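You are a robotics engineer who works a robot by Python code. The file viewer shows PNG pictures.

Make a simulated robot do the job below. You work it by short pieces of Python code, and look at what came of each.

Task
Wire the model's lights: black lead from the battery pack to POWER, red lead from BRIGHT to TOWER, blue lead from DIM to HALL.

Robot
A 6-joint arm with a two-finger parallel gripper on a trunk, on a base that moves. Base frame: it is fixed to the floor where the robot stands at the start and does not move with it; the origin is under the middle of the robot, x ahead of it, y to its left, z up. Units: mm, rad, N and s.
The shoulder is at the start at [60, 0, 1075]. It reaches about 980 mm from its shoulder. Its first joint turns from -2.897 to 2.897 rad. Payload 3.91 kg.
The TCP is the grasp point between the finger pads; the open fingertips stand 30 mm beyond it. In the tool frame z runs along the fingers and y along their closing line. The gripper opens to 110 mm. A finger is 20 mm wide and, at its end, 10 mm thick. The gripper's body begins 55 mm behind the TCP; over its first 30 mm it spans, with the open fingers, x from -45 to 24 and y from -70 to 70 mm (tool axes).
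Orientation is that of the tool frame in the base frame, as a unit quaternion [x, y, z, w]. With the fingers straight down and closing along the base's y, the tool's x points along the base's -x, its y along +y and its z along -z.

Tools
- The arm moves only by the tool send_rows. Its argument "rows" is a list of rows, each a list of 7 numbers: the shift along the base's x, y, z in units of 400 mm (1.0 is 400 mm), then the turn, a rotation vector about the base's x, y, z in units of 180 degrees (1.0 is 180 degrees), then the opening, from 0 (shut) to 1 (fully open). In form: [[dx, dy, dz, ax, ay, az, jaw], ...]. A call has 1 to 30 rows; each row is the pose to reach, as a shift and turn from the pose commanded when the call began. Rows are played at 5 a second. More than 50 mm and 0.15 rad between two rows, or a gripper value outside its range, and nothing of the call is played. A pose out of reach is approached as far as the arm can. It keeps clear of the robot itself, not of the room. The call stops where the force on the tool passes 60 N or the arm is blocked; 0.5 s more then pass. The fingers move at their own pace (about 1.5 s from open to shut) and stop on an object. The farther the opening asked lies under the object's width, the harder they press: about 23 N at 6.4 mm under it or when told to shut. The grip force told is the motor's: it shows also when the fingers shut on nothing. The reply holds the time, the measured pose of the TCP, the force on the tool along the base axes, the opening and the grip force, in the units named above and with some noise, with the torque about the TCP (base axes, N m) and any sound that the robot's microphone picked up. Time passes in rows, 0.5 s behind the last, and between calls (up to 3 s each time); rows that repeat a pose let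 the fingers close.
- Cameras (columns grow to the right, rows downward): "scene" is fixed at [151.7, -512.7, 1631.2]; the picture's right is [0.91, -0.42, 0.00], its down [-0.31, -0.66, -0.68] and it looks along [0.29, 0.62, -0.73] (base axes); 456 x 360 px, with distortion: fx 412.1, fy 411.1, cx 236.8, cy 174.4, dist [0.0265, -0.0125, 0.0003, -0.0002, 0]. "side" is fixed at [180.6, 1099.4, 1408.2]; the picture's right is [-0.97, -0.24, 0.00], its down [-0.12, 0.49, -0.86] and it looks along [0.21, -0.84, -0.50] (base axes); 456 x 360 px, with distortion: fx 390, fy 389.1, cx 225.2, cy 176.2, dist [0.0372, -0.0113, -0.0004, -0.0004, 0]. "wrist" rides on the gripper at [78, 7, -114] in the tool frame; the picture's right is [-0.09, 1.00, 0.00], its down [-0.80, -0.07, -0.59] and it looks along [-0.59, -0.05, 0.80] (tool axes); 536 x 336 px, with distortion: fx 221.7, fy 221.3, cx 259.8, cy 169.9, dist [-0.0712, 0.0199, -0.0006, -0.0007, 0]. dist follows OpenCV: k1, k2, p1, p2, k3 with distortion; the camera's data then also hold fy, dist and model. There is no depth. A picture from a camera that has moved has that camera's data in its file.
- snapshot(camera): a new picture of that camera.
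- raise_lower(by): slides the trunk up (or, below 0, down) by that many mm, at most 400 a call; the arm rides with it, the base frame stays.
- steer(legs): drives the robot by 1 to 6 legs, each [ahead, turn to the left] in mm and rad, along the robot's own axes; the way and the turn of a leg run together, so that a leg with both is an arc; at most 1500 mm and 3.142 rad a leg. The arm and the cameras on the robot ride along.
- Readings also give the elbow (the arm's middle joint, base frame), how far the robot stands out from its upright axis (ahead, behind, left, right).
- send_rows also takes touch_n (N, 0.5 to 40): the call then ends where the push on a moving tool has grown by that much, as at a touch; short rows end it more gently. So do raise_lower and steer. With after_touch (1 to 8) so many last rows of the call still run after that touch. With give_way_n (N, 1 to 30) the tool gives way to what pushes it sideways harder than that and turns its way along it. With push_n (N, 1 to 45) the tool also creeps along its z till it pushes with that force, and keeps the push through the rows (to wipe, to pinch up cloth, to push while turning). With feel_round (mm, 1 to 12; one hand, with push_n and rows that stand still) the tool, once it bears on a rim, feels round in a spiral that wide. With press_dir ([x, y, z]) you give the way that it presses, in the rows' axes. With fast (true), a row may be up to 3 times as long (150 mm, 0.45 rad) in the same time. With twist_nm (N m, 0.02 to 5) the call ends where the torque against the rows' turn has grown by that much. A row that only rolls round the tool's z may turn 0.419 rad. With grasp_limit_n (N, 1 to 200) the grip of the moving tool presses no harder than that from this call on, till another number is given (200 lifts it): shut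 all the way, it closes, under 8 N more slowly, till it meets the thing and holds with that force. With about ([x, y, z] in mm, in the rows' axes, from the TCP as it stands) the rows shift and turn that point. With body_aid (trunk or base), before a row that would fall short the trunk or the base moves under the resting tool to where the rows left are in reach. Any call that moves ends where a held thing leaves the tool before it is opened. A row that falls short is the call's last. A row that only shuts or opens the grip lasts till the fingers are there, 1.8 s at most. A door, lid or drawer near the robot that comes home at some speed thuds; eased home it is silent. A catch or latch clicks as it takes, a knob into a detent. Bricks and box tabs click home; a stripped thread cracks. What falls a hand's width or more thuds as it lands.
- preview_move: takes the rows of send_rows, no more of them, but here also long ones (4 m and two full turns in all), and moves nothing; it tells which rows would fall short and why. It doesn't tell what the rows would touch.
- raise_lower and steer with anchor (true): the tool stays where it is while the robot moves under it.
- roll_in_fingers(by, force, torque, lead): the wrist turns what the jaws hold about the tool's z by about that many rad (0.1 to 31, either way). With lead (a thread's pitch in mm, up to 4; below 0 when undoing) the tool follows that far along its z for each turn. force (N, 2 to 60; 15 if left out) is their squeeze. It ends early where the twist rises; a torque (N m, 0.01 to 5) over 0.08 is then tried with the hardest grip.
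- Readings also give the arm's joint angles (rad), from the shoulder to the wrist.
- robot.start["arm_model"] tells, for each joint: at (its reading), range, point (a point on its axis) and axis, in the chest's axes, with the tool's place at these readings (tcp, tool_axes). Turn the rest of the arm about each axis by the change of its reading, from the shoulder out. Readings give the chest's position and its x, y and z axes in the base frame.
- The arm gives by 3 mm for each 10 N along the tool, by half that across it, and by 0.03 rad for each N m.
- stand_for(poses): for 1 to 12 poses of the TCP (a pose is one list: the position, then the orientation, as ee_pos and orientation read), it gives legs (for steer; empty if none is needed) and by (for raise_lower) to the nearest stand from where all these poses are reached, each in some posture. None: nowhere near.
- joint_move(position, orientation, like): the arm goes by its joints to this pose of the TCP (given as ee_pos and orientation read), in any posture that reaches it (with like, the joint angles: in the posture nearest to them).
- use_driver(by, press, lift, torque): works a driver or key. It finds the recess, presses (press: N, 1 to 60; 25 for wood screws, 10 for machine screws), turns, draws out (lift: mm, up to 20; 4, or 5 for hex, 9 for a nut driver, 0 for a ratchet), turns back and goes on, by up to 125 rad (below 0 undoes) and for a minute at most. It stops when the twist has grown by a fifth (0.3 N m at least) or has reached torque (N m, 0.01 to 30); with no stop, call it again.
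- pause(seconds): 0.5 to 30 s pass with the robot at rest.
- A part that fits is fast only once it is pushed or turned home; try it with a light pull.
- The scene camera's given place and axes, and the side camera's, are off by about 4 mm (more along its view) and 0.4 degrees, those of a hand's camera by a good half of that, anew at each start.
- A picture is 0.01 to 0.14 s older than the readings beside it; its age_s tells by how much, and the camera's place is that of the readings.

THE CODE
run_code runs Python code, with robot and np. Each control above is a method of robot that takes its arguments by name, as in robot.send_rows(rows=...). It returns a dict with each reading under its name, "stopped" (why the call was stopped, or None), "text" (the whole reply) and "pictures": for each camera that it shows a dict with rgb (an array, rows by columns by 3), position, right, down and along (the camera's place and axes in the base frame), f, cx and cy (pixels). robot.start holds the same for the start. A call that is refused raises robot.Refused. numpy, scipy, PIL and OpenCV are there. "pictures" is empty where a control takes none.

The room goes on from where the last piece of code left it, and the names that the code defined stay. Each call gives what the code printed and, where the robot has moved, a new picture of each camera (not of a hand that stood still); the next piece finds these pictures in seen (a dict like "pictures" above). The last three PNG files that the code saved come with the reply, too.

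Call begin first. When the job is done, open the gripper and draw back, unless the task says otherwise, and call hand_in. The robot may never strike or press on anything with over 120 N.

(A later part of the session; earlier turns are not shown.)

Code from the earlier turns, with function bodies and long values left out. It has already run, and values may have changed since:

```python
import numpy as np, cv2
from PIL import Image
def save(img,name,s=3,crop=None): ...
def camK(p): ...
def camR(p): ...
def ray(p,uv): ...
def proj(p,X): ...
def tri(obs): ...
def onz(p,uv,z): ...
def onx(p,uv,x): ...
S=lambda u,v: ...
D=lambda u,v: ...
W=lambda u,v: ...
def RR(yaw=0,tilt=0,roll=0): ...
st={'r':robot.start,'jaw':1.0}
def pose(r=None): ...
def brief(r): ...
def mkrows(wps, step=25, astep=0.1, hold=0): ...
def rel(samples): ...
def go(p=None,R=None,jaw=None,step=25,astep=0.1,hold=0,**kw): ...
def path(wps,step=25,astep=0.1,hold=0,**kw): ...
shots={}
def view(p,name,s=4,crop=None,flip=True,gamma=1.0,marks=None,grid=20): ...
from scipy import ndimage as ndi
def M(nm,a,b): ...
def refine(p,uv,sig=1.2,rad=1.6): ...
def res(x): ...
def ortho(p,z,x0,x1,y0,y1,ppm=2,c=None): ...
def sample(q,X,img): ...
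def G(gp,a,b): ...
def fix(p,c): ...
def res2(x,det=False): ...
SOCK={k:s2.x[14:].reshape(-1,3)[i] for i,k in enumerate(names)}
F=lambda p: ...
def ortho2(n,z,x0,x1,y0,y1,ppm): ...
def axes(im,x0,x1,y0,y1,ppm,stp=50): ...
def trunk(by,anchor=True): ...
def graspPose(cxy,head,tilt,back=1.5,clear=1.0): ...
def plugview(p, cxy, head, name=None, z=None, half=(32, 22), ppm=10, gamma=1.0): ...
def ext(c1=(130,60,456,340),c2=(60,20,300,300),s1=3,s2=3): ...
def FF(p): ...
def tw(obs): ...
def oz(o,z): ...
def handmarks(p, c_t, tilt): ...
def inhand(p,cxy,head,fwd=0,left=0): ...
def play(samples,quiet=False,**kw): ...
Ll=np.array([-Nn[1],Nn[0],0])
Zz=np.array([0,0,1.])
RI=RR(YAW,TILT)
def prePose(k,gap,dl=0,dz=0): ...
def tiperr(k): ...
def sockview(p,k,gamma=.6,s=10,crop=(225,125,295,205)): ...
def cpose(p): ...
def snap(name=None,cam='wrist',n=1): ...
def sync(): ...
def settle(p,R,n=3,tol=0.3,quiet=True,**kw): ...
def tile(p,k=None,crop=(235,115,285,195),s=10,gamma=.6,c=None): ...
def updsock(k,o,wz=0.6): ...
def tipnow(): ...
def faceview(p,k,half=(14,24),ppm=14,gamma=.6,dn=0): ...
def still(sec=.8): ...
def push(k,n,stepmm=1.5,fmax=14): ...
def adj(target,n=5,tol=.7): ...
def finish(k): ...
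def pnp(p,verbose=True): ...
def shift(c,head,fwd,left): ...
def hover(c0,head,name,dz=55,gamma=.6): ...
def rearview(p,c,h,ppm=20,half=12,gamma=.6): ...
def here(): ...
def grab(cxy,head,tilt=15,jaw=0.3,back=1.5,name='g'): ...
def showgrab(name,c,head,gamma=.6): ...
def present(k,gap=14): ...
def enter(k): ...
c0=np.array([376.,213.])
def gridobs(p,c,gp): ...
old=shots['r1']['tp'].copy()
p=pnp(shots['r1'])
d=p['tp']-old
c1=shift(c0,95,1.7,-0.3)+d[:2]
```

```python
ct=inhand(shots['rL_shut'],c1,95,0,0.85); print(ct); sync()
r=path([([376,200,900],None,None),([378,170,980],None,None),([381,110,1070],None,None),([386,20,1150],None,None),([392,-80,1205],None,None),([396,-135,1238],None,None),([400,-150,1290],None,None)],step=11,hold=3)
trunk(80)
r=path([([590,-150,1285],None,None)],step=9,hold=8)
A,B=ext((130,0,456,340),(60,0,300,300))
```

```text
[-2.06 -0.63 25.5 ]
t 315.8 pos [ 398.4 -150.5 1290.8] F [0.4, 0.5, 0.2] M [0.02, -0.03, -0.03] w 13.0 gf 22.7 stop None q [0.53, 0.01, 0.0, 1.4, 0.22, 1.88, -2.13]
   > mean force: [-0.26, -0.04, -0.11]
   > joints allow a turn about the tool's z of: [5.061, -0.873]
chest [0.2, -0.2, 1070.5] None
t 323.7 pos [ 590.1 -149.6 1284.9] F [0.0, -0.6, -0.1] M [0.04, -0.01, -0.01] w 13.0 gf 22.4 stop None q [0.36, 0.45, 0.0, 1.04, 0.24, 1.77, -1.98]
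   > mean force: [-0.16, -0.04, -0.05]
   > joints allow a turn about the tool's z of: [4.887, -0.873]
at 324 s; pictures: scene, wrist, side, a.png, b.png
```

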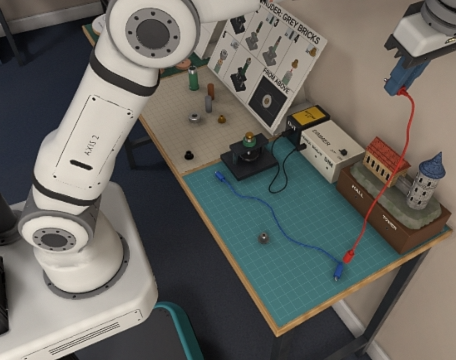

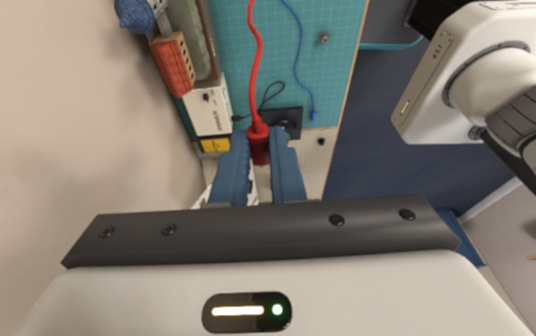

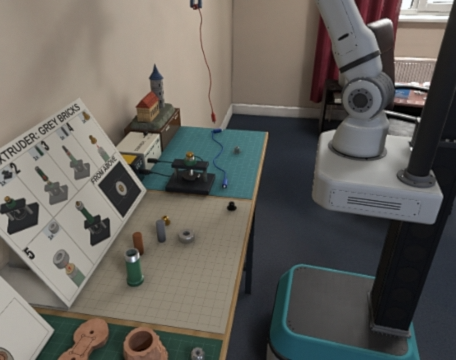

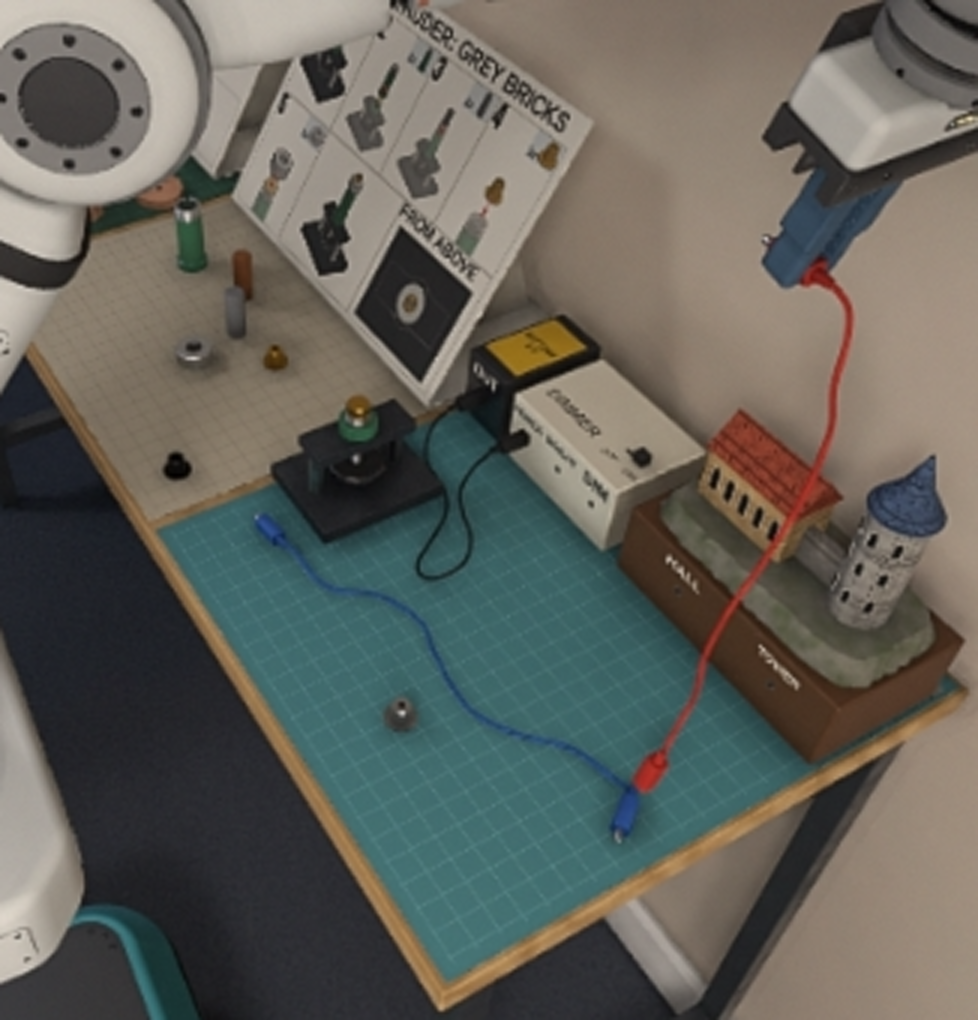

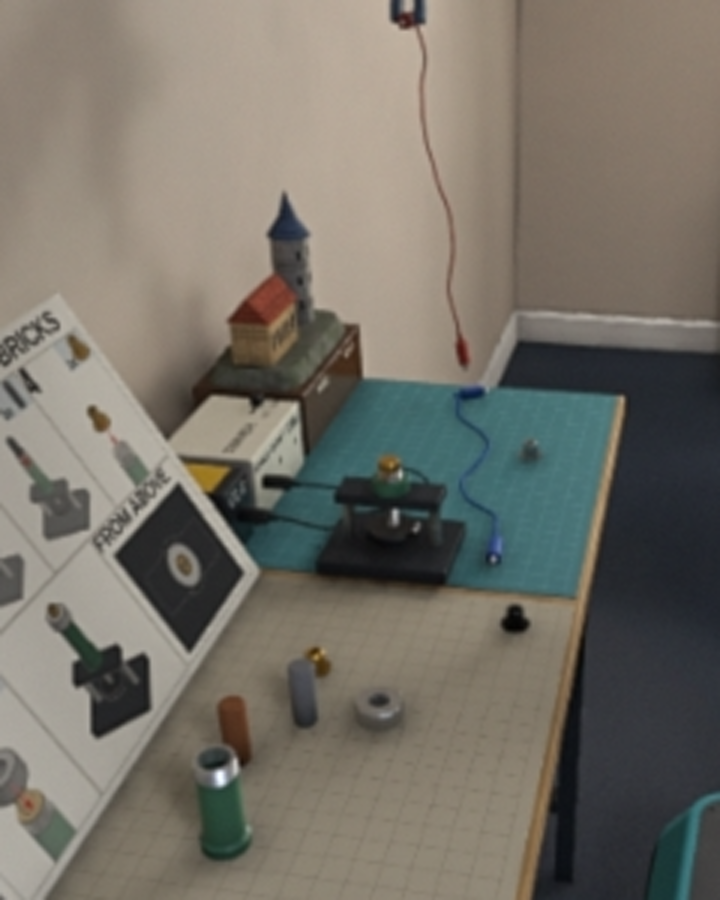

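```python
def blob(p,col,box):
    x0,y0,x1,y1=box; im=p['rgb'][y0:y1,x0:x1].astype(float); r_,g_,b_=im[...,0],im[...,1],im[...,2]
    m=(r_-np.maximum(g_,b_)*1.5) if col=='red' else (b_-np.maximum(g_,r_)*1.3)
    m=ndi.gaussian_filter(np.clip(m,0,None),2.0); v,u=np.unravel_index(m.argmax(),m.shape); return (p,(u+x0,v+y0))
for i in range(8):
    robot.pause(seconds=0.5 if i!=3 else 6)
    a=snap(None,'scene');b=snap(None,'side')
    print(*tw([blob(a,'red',(320,225,390,290)),blob(b,'red',(185,105,235,135))]))
```

```text
[ 589.04 -198.34  879.39] [1.6, 1.6]
[ 589.04 -198.34  879.39] [1.6, 1.6]
[ 590.84 -196.97  877.27] [0.9, 0.9]
[ 590.84 -196.97  877.27] [0.9, 0.9]
[ 590.84 -196.97  877.27] [0.9, 0.9]
[ 590.84 -196.97  877.27] [0.9, 0.9]
[ 590.84 -196.97  877.27] [0.9, 0.9]
[ 590.84 -196.97  877.27] [0.9, 0.9]
at 337 s; pictures: scene, wrist, side
```

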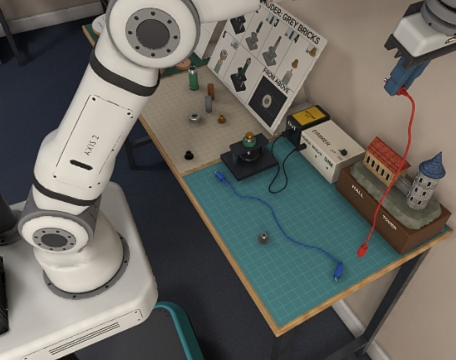

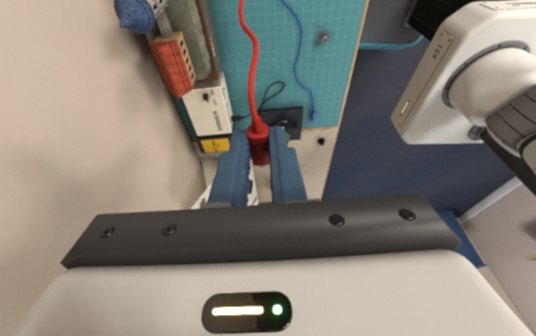

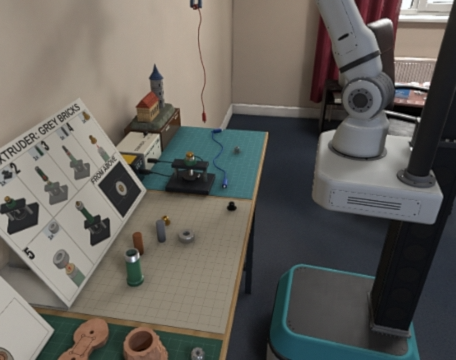

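```python
st['cp'],st['cR']=pose()
r=path([([600,-123,1266],None,None)],step=3,hold=8)
r=path([([600,-108,1252],None,None),([600,-50,1243],None,None),([600,20,1205],None,None),([600,80,1135],RR(70,15),None)],step=8,astep=0.04,hold=2)
trunk(-80)
A,B=ext((130,0,456,340),(60,0,300,300))
```

```text
t 340.9 pos [ 600.5 -121.4 1266. ] F [0.2, 0.1, -0.5] M [0.02, 0.0, 0.0] w 13.0 gf 22.9 stop None q [0.31, 0.44, 0.0, 1.1, 0.24, 1.7, -1.95]
   > mean force: [-0.06, 0.26, -0.43]
   > joints allow a turn about the tool's z of: [4.887, -1.047]
t 348.5 pos [ 600.4   80.5 1134.4] F [0.0, 0.1, 0.1] M [0.01, -0.01, 0.01] w 13.0 gf 22.8 stop None q [-0.06, 0.33, 0.0, 1.62, 0.27, 1.1, -1.28]
   > mean force: [0.28, 0.26, -0.14]
   > joints allow a turn about the tool's z of: [4.189, -1.745]
chest [-0.7, 0.7, 993.1] None
at 350 s; pictures: scene, wrist, side, a.png, b.png
```

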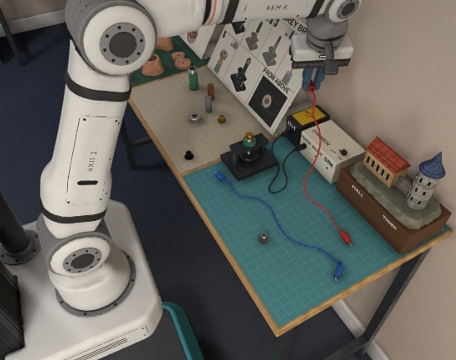

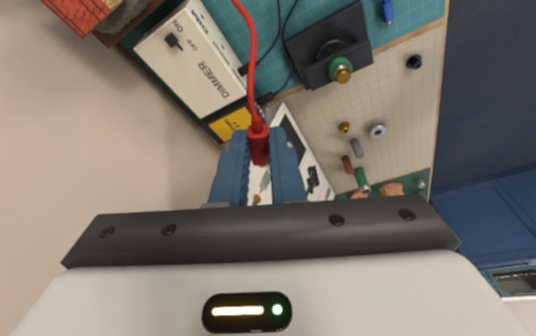

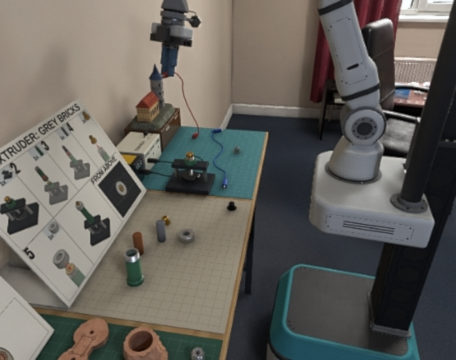

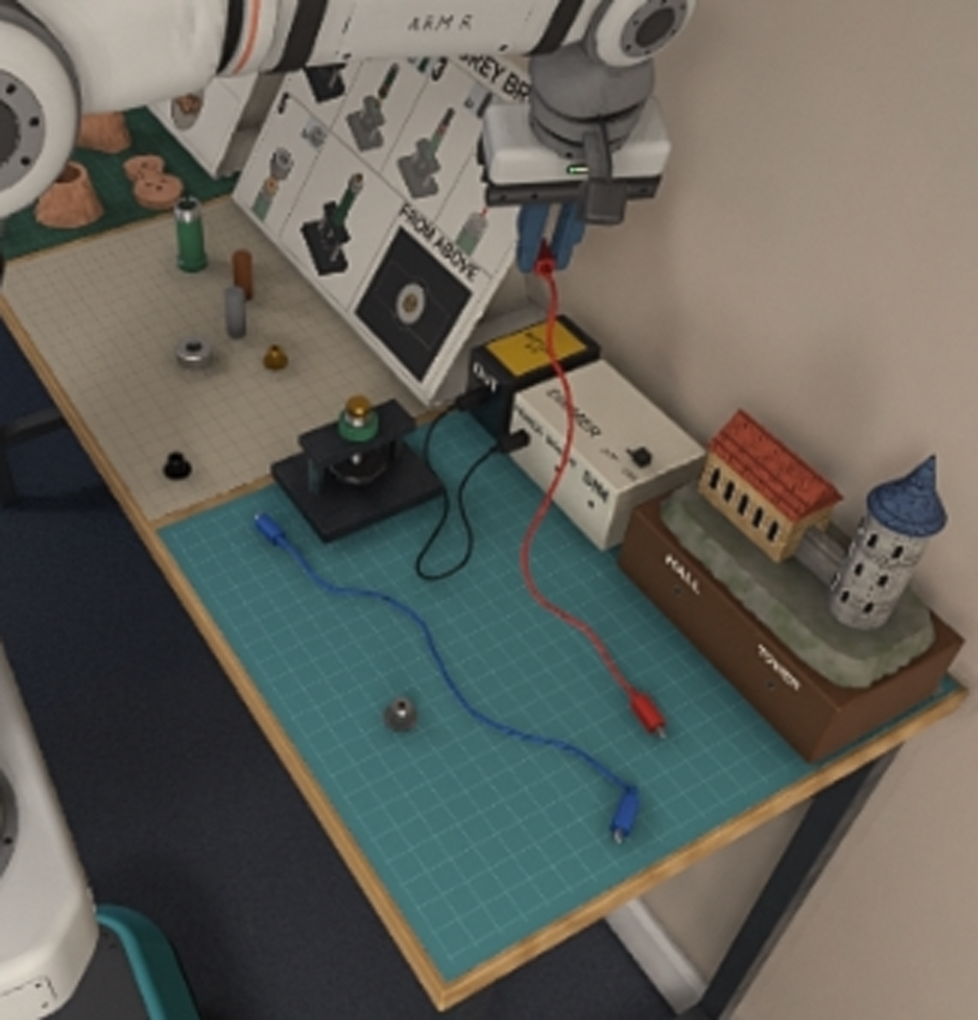

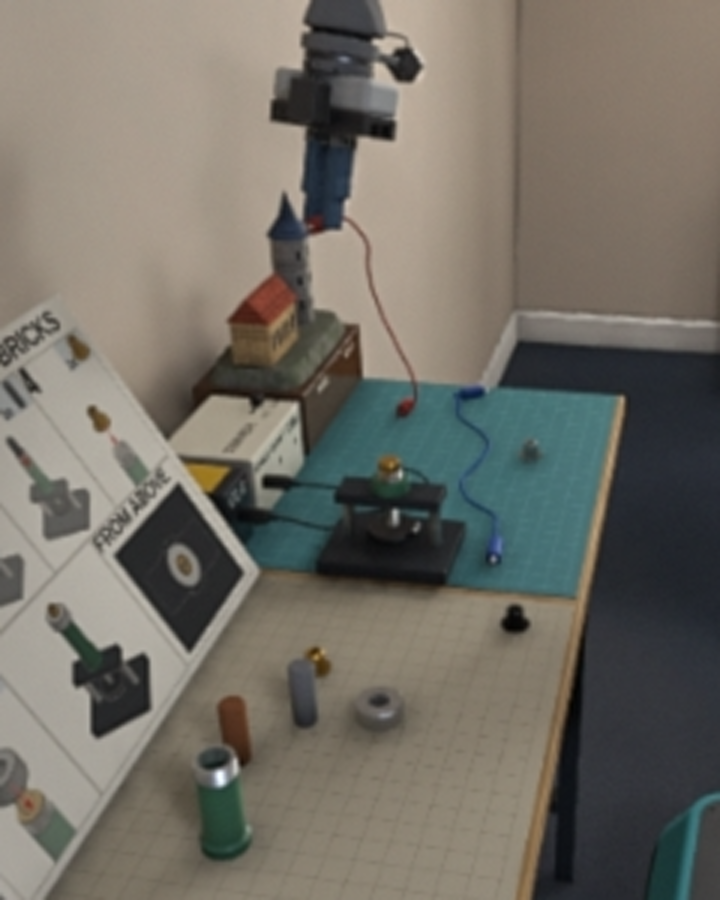

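```python
r=path([([608,92,1050],RR(40,15),None),([615,96,970],RR(12,15),None),(prePose('BRIGHT',14,0,35),RI,None)],step=9,astep=0.05,hold=1)
p=present('BRIGHT')
Image.fromarray(np.hstack([tile(shots['rL_shut'],gamma=.9)[0],tile(p,'BRIGHT',gamma=.9)[0]])).save('c.png')
A,B=ext((190,60,400,300),(100,60,260,220),4,5)
```

```text
t 356.2 pos [619.4  94.  922. ] F [-0.1, 0.7, -0.7] M [0.05, 0.0, -0.05] w 13.0 gf 22.6 stop None q [-0.18, 0.46, 0.0, 1.83, -0.04, 0.59, 0.13]
   > joints allow a turn about the tool's z of: [2.793, -3.142]
settled, error [-0.06  0.   -0.62] [ 0.23 -0.39 -0.1 ]
force [-0.26  0.24 -0.19] tip [-13.8   -0.03  -0.25]
pnp n 55 shift [ 0.57 -0.06  0.88] rot [-0.07 -0.01 -0.11] rms 0.08
at 360 s; pictures: scene, wrist, side, c.png, a.png, b.png
```

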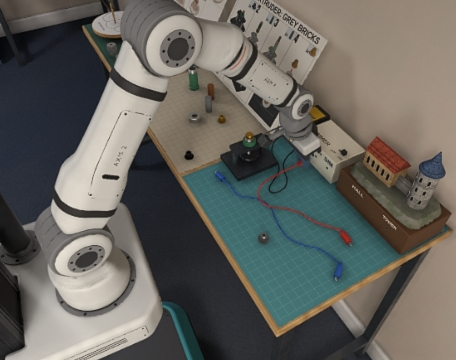

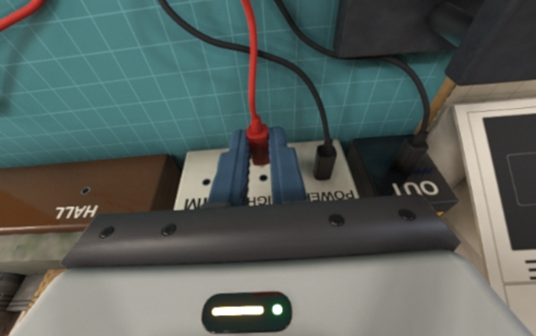

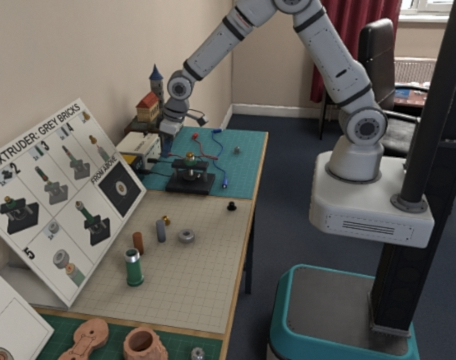

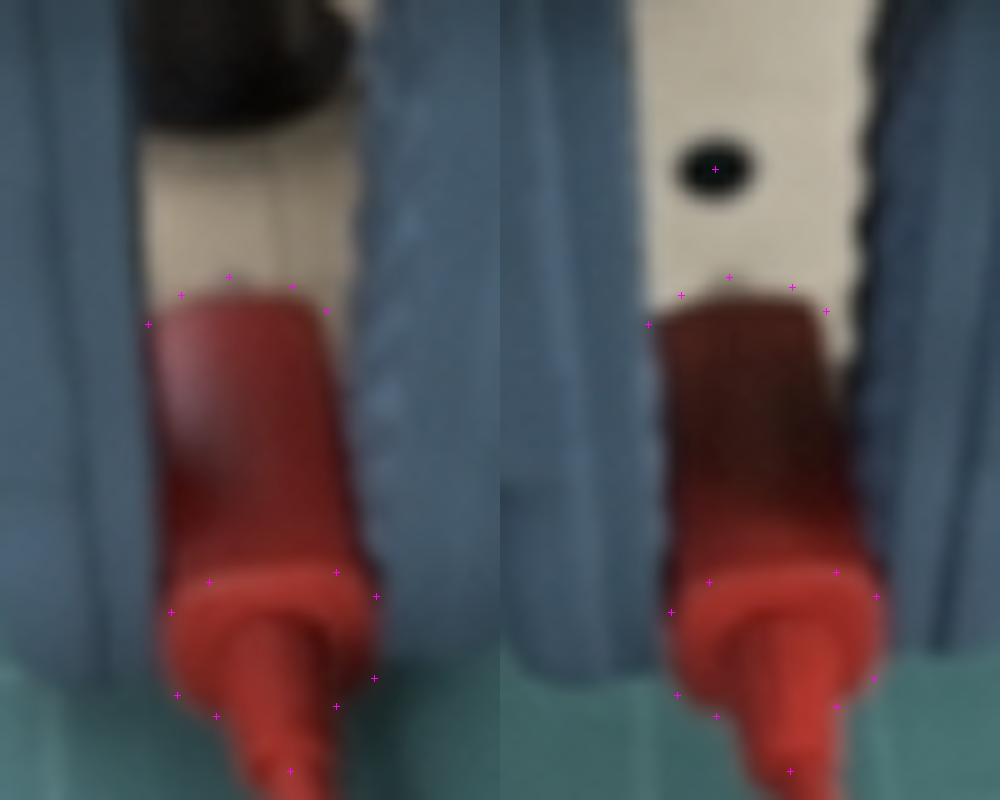

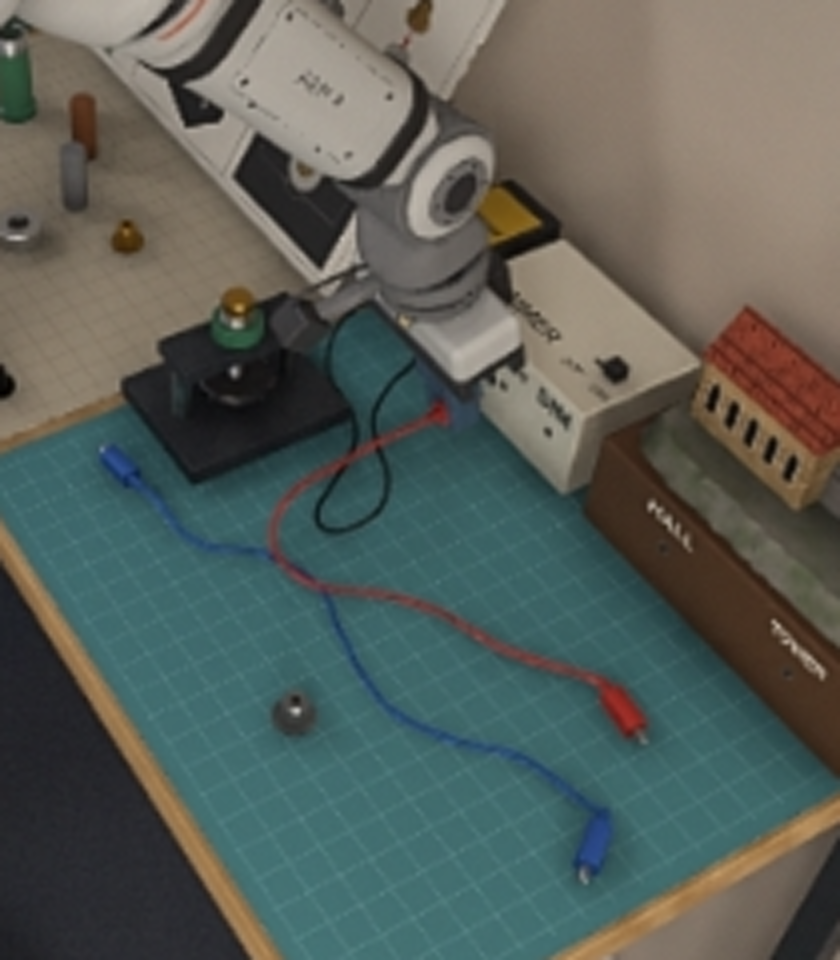

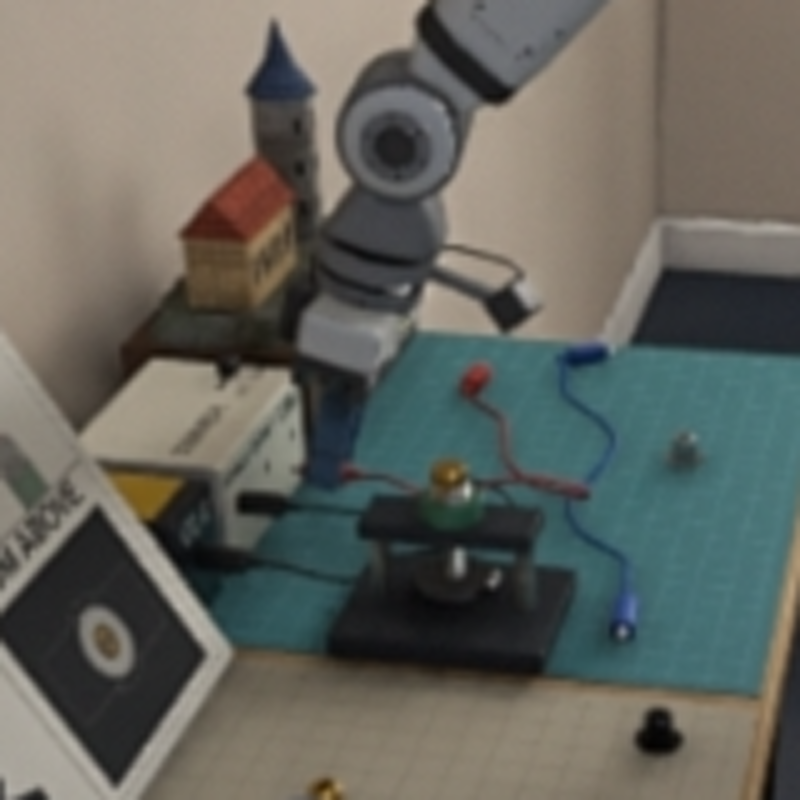

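```python
ct=np.array([-1.8,-0.55,25.2])
enter('BRIGHT')
```

```text
settled, error [-0.19 -0.05  0.43] [ 0.17 -0.28 -0.09]
t 365.2 pos [633.2  95.8 886.9] F [0.4, 0.8, 0.9] M [0.01, -0.03, 0.02] w 13.0 gf 23.0 stop stopped in row 8: the force on the tool changed by as much as was asked; the commanded pose now lies on the row's line, as far along as the tool got q [-0.17, 0.54, 0.0, 1.81, -0.04, 0.52, 0.12]
   > joints allow a turn about the tool's z of: [2.793, -3.142]
   > stopped in row 8: the force on the tool changed by as much as was asked; the commanded pose now lies on the row's line, as far along as the tool got
force [0.3  1.08 0.69] tip [ 0.86 -0.24  0.18]
at 366 s; pictures: scene, wrist, side, a.png
```

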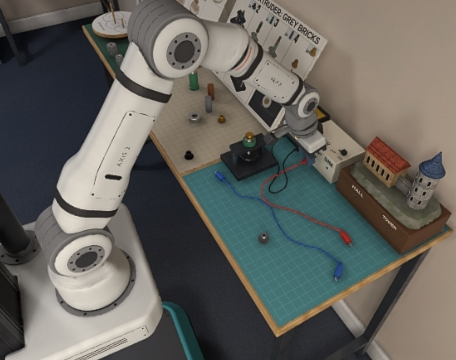

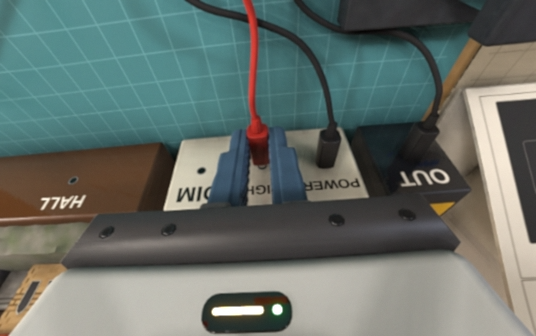

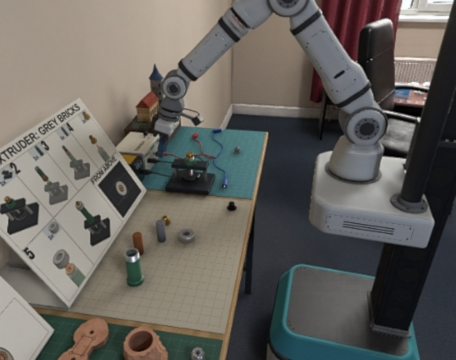

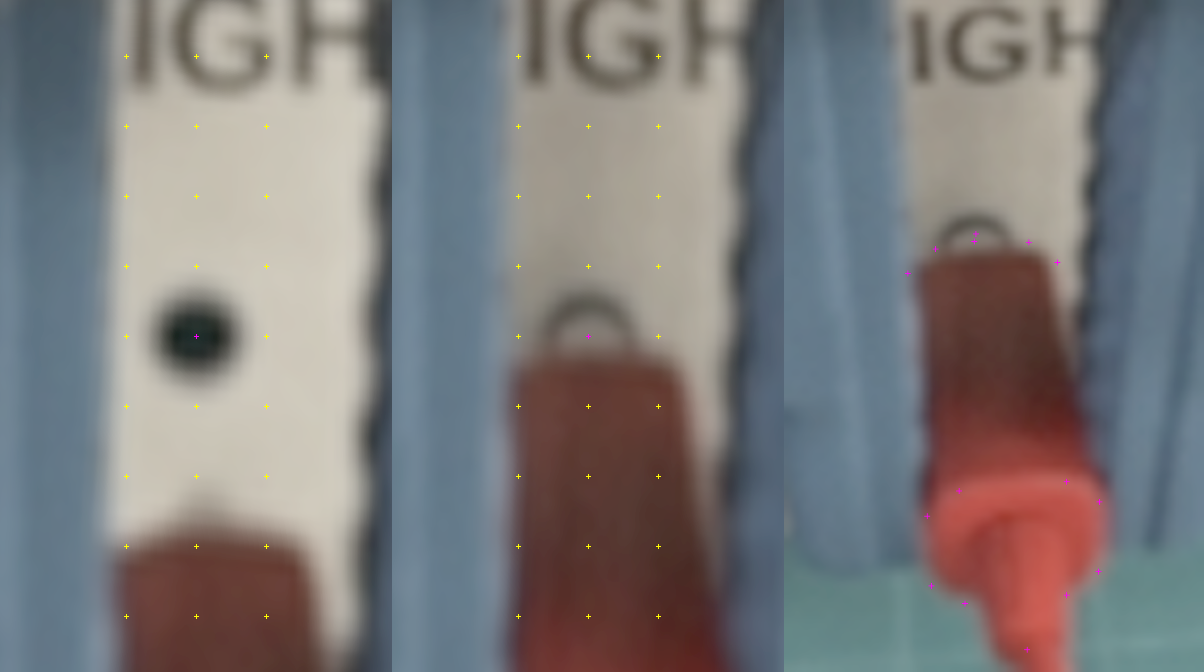

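```python
def home(k):
    push(k,13,fmax=14)
    p=pnp(snap(k+'_home',n=2),False)
    Image.fromarray(np.hstack([faceview(p,k),cv2.resize(tile(p,k)[0],(420,672))])).save('a.png')
home('BRIGHT')
```

```text
0 f [-1.06 -0.31 -1.35] tip [ 1.77 -0.12  0.31] ee [634.4, 96.1, 888.2] 12.9 []
1 f [-3.24 -0.58 -0.01] tip [ 2.69 -0.13  0.2 ] ee [634.9, 96.4, 889.0] 12.9 []
2 f [-4.57  0.3   0.08] tip [ 3.45 -0.15  0.19] ee [636.4, 95.5, 887.3] 12.9 []
3 f [-6.01  0.66  1.78] tip [ 4.25 -0.12  0.21] ee [636.4, 95.5, 887.5] 12.9 []
4 f [-7.62 -0.57  0.88] tip [ 4.94 -0.12  0.19] ee [637.9, 95.9, 887.8] 12.9 []
5 f [-10.24   0.64   0.81] tip [ 5.62 -0.12  0.15] ee [638.8, 95.9, 886.3] 12.9 []
6 f [-11.1   -0.7    1.25] tip [ 6.14 -0.1   0.17] ee [640.0, 94.8, 887.5] 12.9 []
7 f [-9.19  0.25 -0.78] tip [ 9.74 -0.15  0.1 ] ee [643.1, 96.6, 889.3] 12.9 ['heard: snap']
8 f [-9.31 -0.63  1.  ] tip [10.17 -0.13  0.07] ee [643.5, 96.7, 889.2] 12.9 []
9 f [-14.08  -0.19  -0.3 ] tip [10.16 -0.08  0.06] ee [642.9, 96.3, 887.5] 12.9 []
at 382 s; pictures: scene, wrist, side, a.png
```

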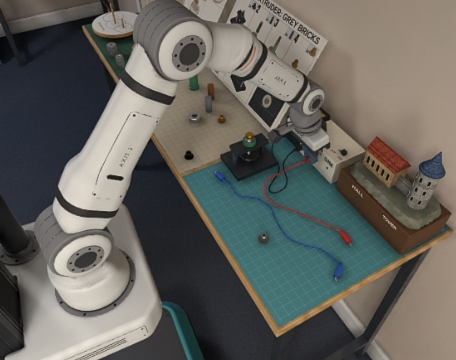

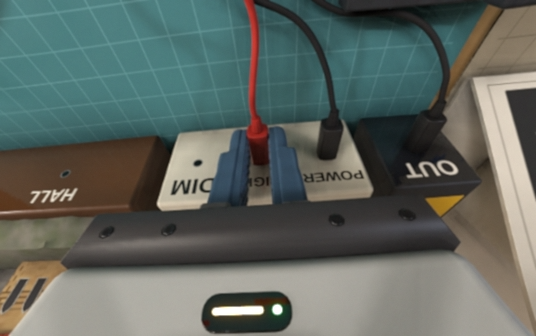

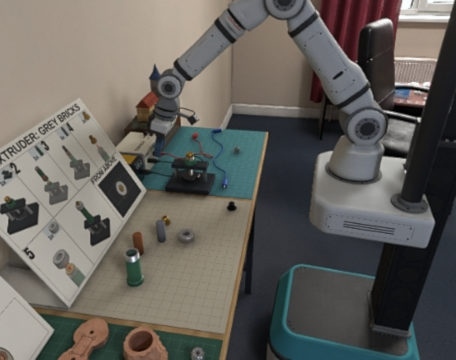

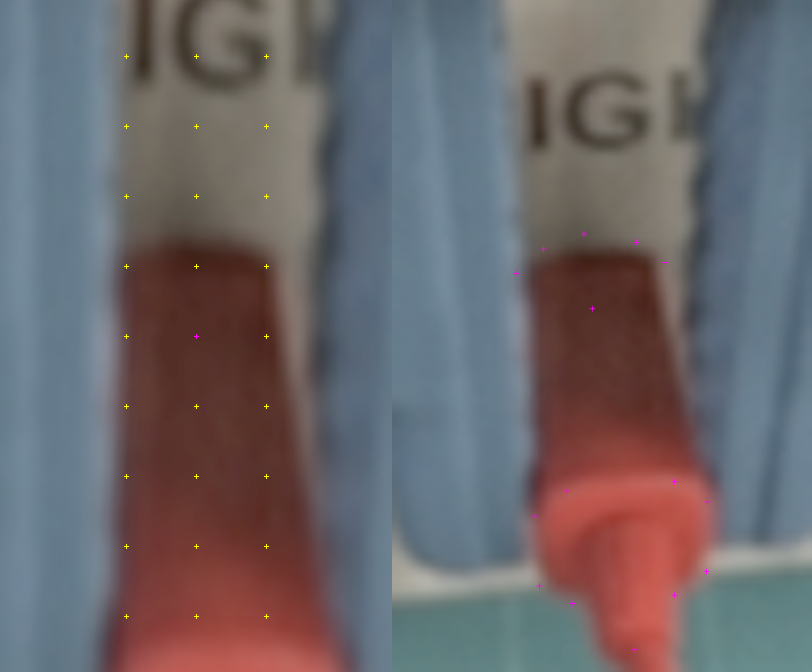

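```python
def finish(k):
    print('pull',adj(2.5,n=9,tol=.9),tiperr(k))
    print('rest',adj(-1.0,tol=.9),tiperr(k))
    snap(k+'_in')
    r=go(None,None,0.22,hold=2,quiet=True)
    snap(k+'_rel',n=2)
    r=go(st['cp']-25*RI[:,2],step=5,quiet=True,touch_n=3)
    if r['stopped']: return
    r=go(st['cp']+45*Zz,step=12,hold=1); sync()
    return pnp(snap(k+'_done',n=2),False)
p=finish('BRIGHT')
view(p,'b.png',4,(150,20,400,200),gamma=.8)
sc=snap(None,'scene'); c0=oz(blob(sc,'red',(335,222,365,255)),830)[:2]; print(c0)
r=path([([600,70,1010],None,0.3),([580,-90,1000],RR(-85,15),None)],step=25,astep=0.12)
p=hover(c0,-85,'r2',45,gamma=.9)
```

```text
pull [3.35 0.49 0.51] [10.08 -0.1   0.24]
rest [-0.31 -0.3   0.89] [10.16 -0.09  0.14]
t 403.7 pos [635.4  96.  955.8] F [0.3, -0.3, -0.2] M [-0.01, 0.02, 0.0] w 24.1 gf 0.1 stop None q [-0.17, 0.45, 0.0, 1.74, -0.03, 0.68, 0.12]
   > joints allow a turn about the tool's z of: [2.793, -3.142]
[ 605.72 -131.29]
t 407.5 pos [ 581.   -92.8 1002.3] F [0.0, -0.2, 0.1] M [-0.01, -0.04, 0.01] w 33.0 gf 0.1 stop None q [0.08, 0.37, 0.0, 1.73, -0.3, 1.02, 1.57]
   > joints allow a turn about the tool's z of: [1.396, -4.538]
t 409.1 pos [ 604.1 -123.8  898.2] F [-0.7, -0.1, 0.1] M [0.0, 0.03, -0.01] w 33.0 gf 0.2 stop None q [0.13, 0.55, 0.0, 1.75, -0.36, 0.81, 1.6]
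   > mean force: [0.48, -0.12, -0.28]
   > joints allow a turn about the tool's z of: [1.396, -4.538]
pnp n 87 shift [ 0.22 -0.06  0.84] rot [-0.02  0.03 -0.08] rms 0.25
at 409 s; pictures: scene, wrist, side, b.png, a.png
```

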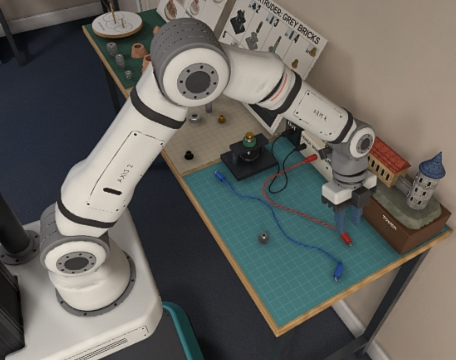

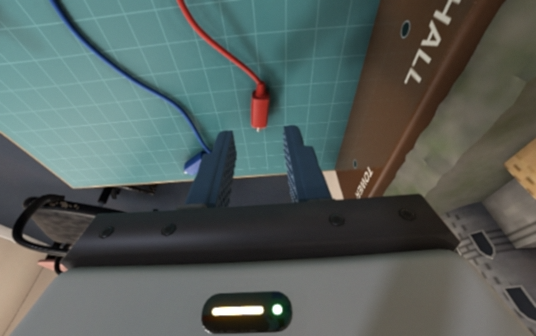

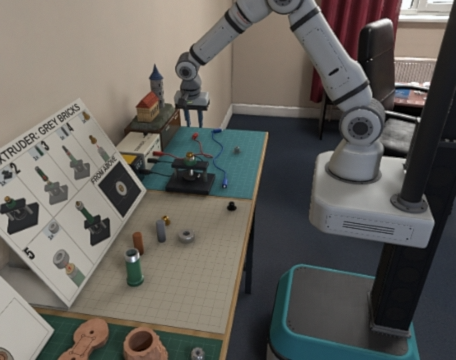

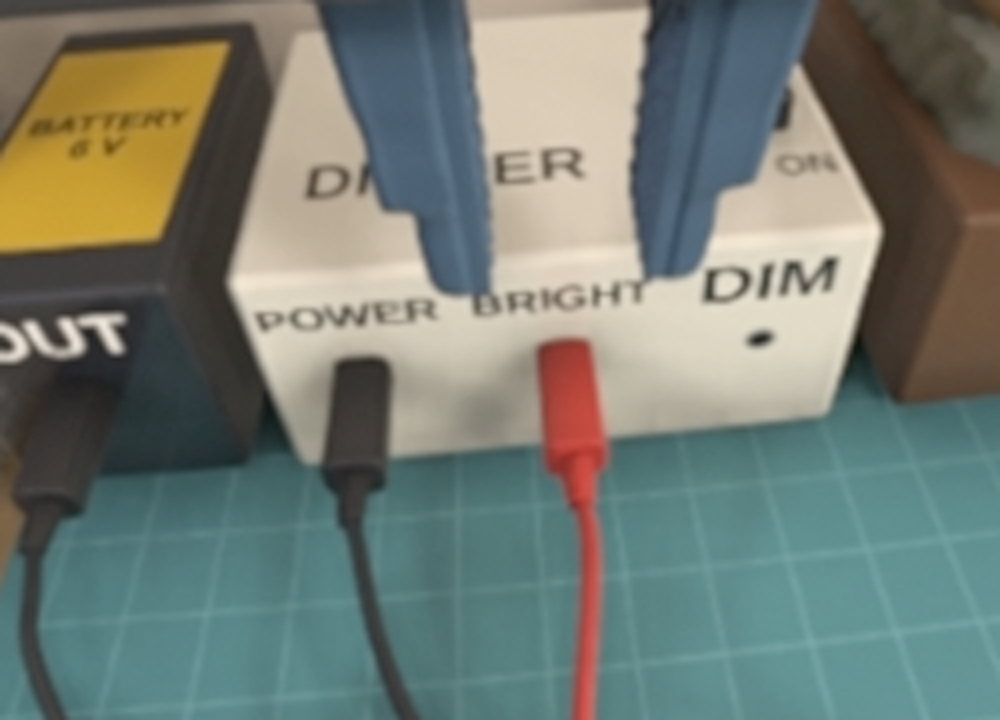

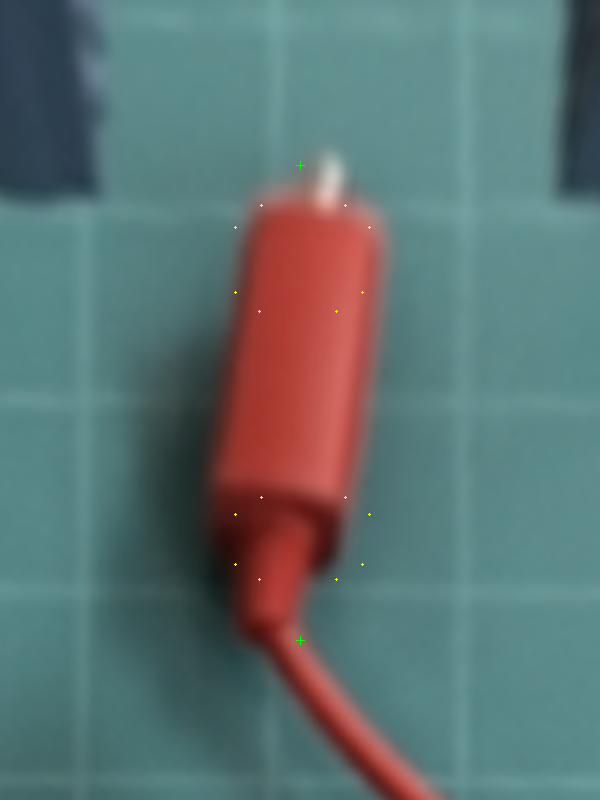

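```python
c1=shift(c0,-85,0.5,0.5); plugview(p,c1,-92.7,'b.png',gamma=.9)
r=grab(c1,-92.7,name='rR'); showgrab('rR',c1,-92.7,.9); print(inhand(shots['rR_shut'],c1,-92.7))
```

```text
settled, error [-0.59 -0.37 -0.57] [-0.03  0.1   0.04]
force [ 0.1  -0.15 -0.12]
pnp n 62 shift [ 0.34 -0.79  0.87] rot [ 0.01  0.12 -0.11] rms 0.41
t 415.3 pos [ 606.  -124.8  854. ] F [0.2, -0.7, 0.2] M [0.0, 0.0, 0.01] w 13.0 gf 23.3 stop None q [0.13, 0.64, 0.0, 1.74, -0.38, 0.77, 1.76]
   > mean force: [0.05, -0.33, 0.28]
   > joints allow a turn about the tool's z of: [1.222, -4.712]
pnp n 62 shift [ 0.35 -0.65  0.82] rot [-0.    0.09  0.01] rms 0.16
[-1.69 -0.49 24.9 ]
at 415 s; pictures: scene, wrist, side, b.png, a.png
```

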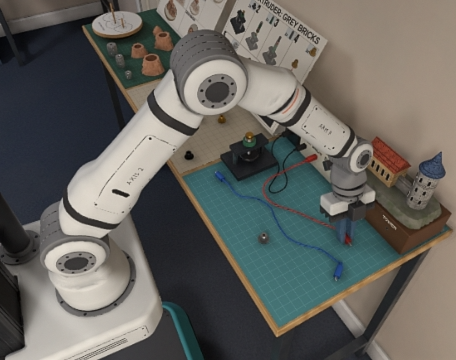

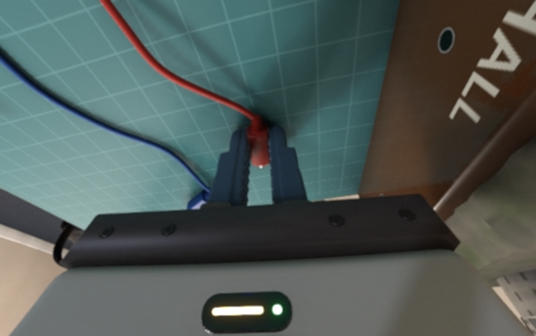

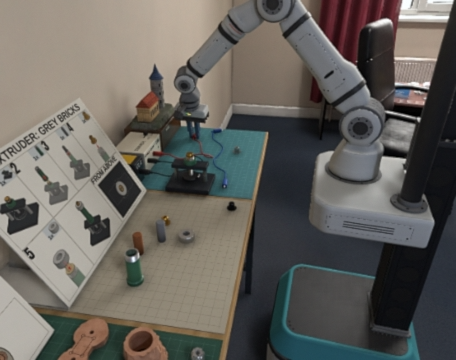

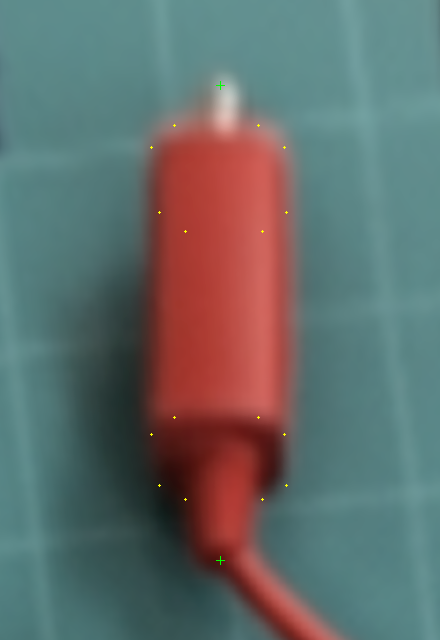

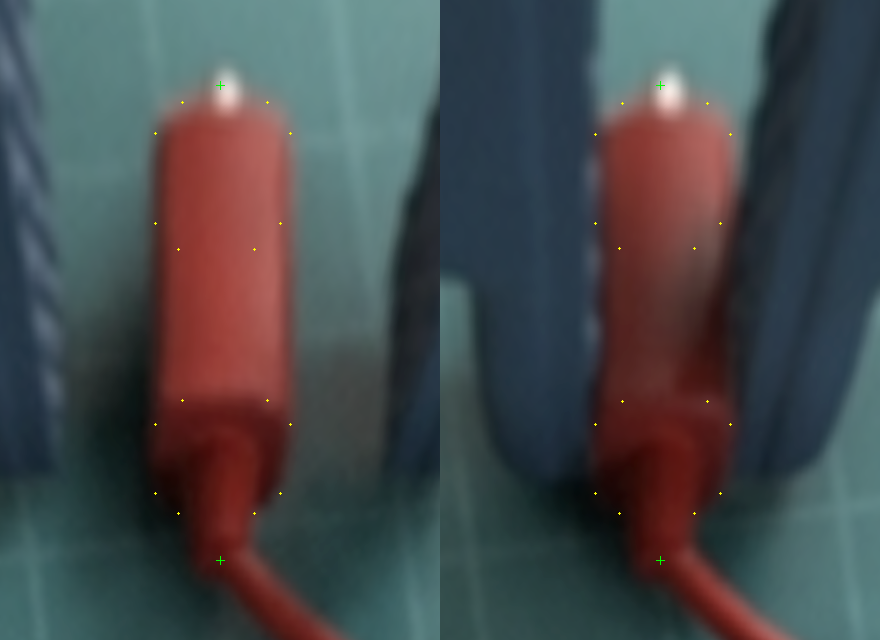

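```python
ct=np.array([-1.6,-0.55,24.9]); sync()
r=path([([603,-126,900],None,None),([600,-140,925],RR(-60,15),None),([612,-160,925],RR(-15,15),None),(prePose('TOWER',18,0,25),RI,None)],step=9,astep=0.06,hold=1)
p=present('TOWER')
Image.fromarray(np.hstack([tile(shots['rR_shut'],gamma=.9)[0],tile(p,'TOWER',gamma=.7)[0]])).save('c.png')
A,B=ext((190,60,456,320),(100,60,260,220),4,5)
```

```text
t 423.5 pos [ 638.4 -168.6  911.9] F [-0.3, 0.3, -0.7] M [0.03, 0.02, -0.04] w 13.0 gf 22.6 stop None q [0.32, 0.56, 0.0, 1.7, 0.17, 0.65, -0.52]
   > joints allow a turn about the tool's z of: [3.491, -2.443]
settled, error [ 0.24 -0.21 -0.91] [0.12 0.14 0.29]
force [-0.18 -0.08 -0.31] tip [-13.97   0.2   -0.64]
pnp n 49 shift [-0.01  0.82  1.53] rot [-0.05  0.01 -0.05] rms 0.07
at 427 s; pictures: scene, wrist, side, c.png, a.png, b.png
```

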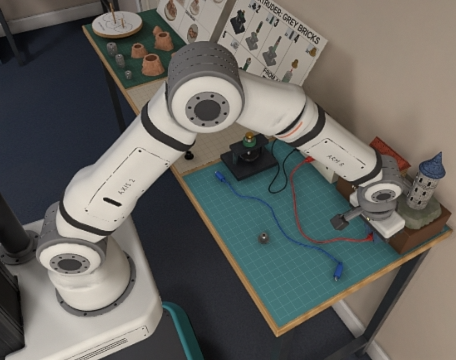

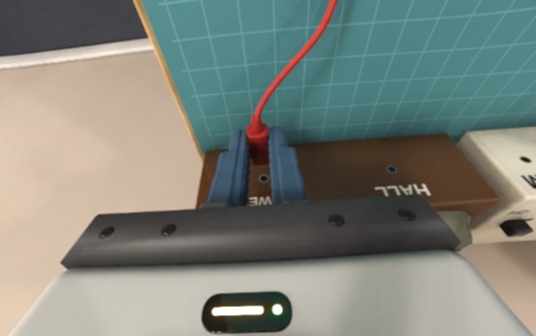

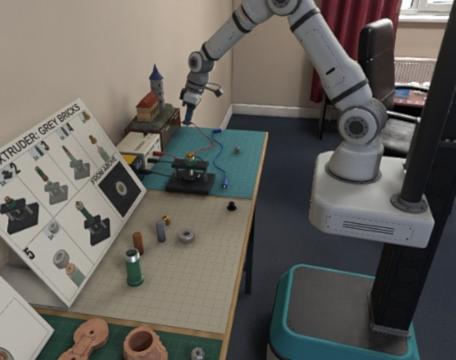

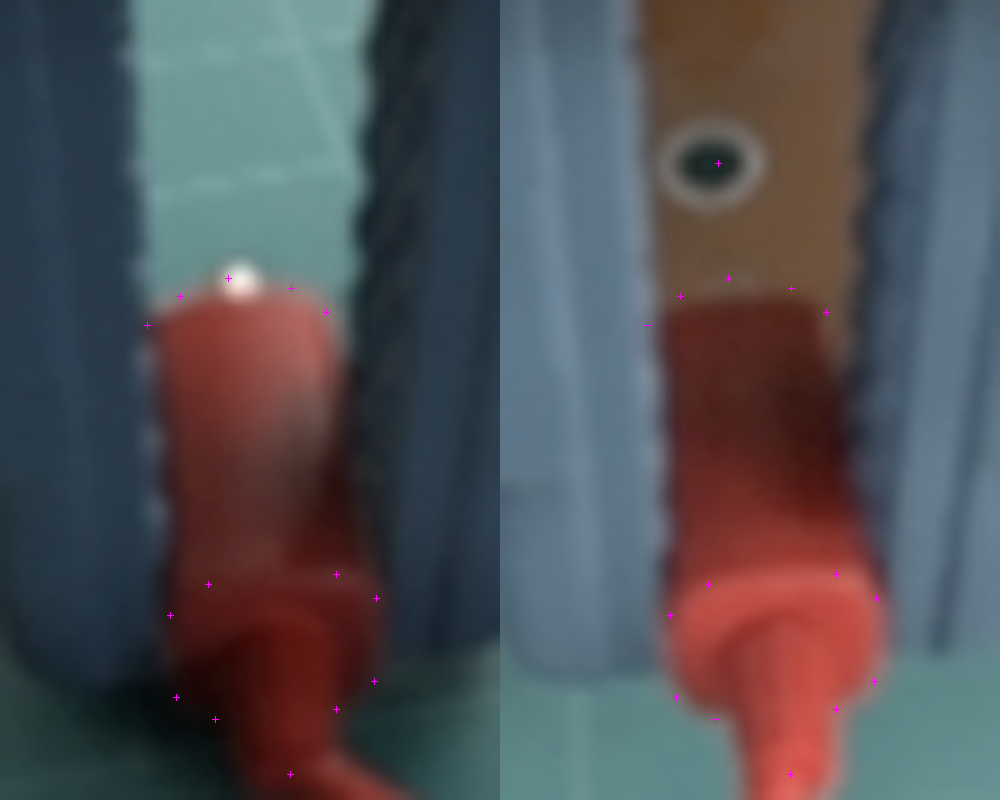

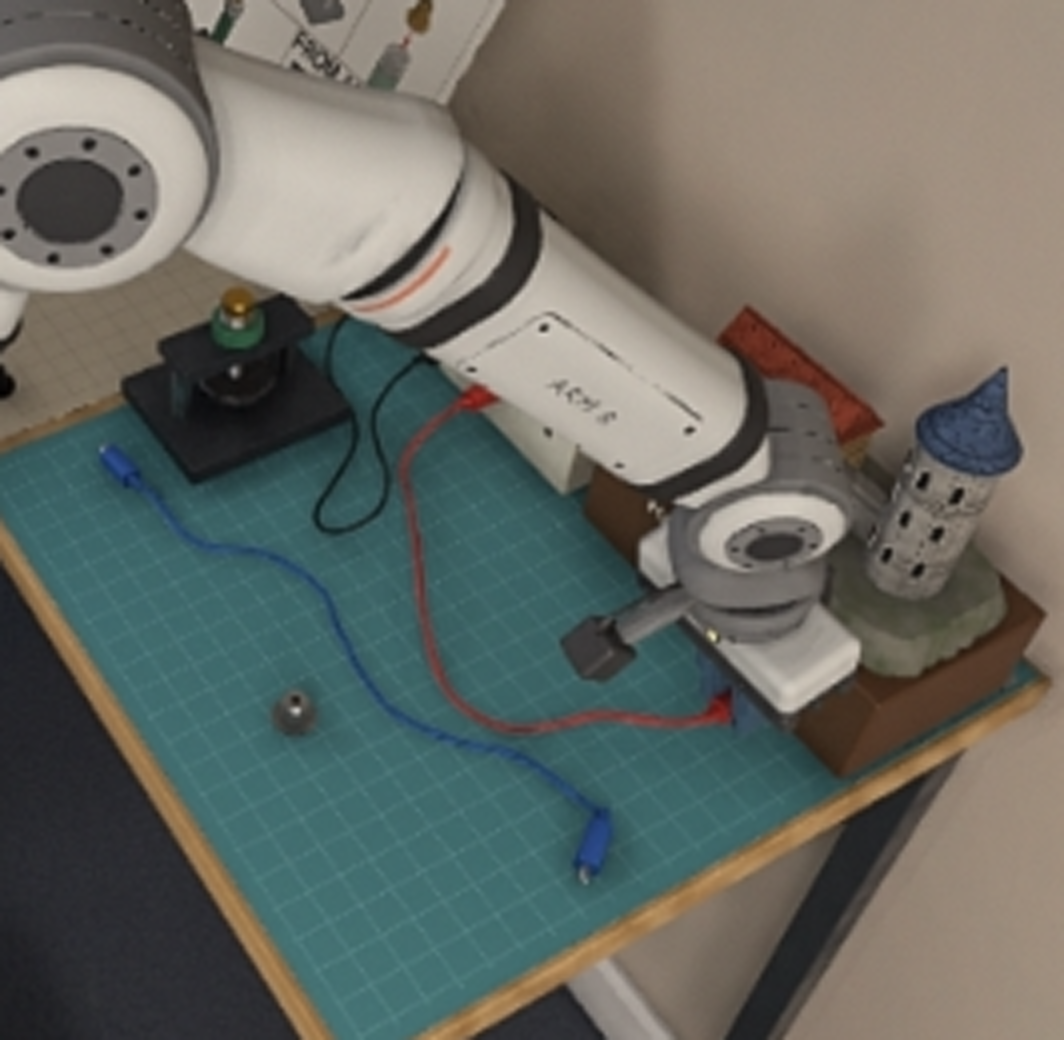

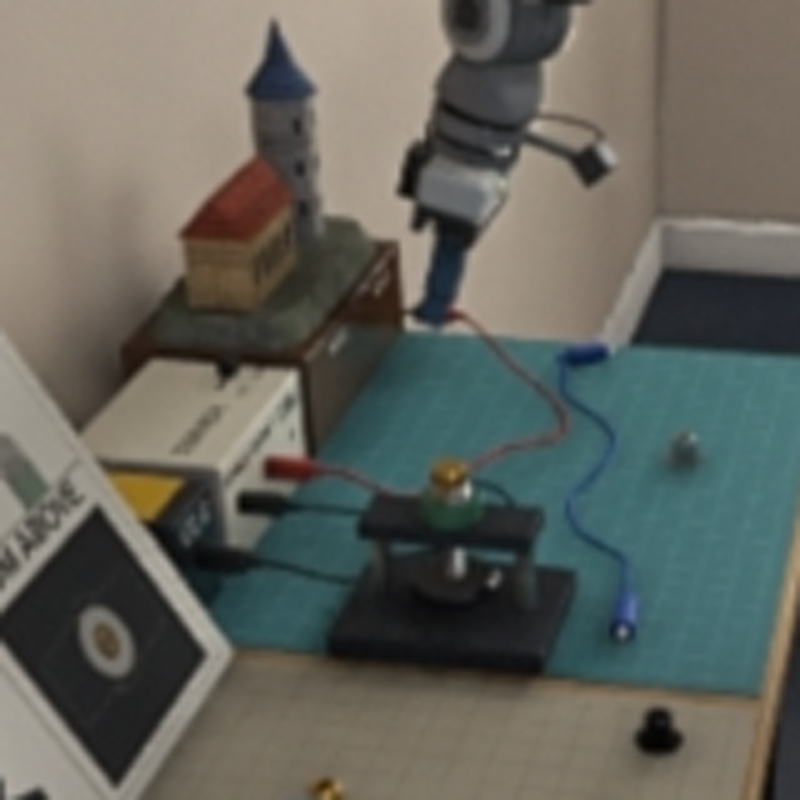

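```python
SOCK['TOWER']=SOCK['TOWER']+0.5*Ll
enter('TOWER')
```

```text
settled, error [-0.16 -0.5  -1.25] [ 0.13  0.16 -0.23]
t 431.9 pos [ 656.  -168.   886.6] F [0.1, 0.7, 1.1] M [-0.02, -0.01, -0.02] w 13.0 gf 22.6 stop stopped in row 7: the force on the tool changed by as much as was asked; the commanded pose now lies on the row's line, as far along as the tool got q [0.31, 0.62, 0.0, 1.66, 0.17, 0.63, -0.51]
   > joints allow a turn about the tool's z of: [3.491, -2.443]
   > stopped in row 7: the force on the tool changed by as much as was asked; the commanded pose now lies on the row's line, as far along as the tool got
force [ 0.49 -0.22  0.15] tip [0.91 0.09 0.  ]
at 432 s; pictures: scene, wrist, side, a.png
```

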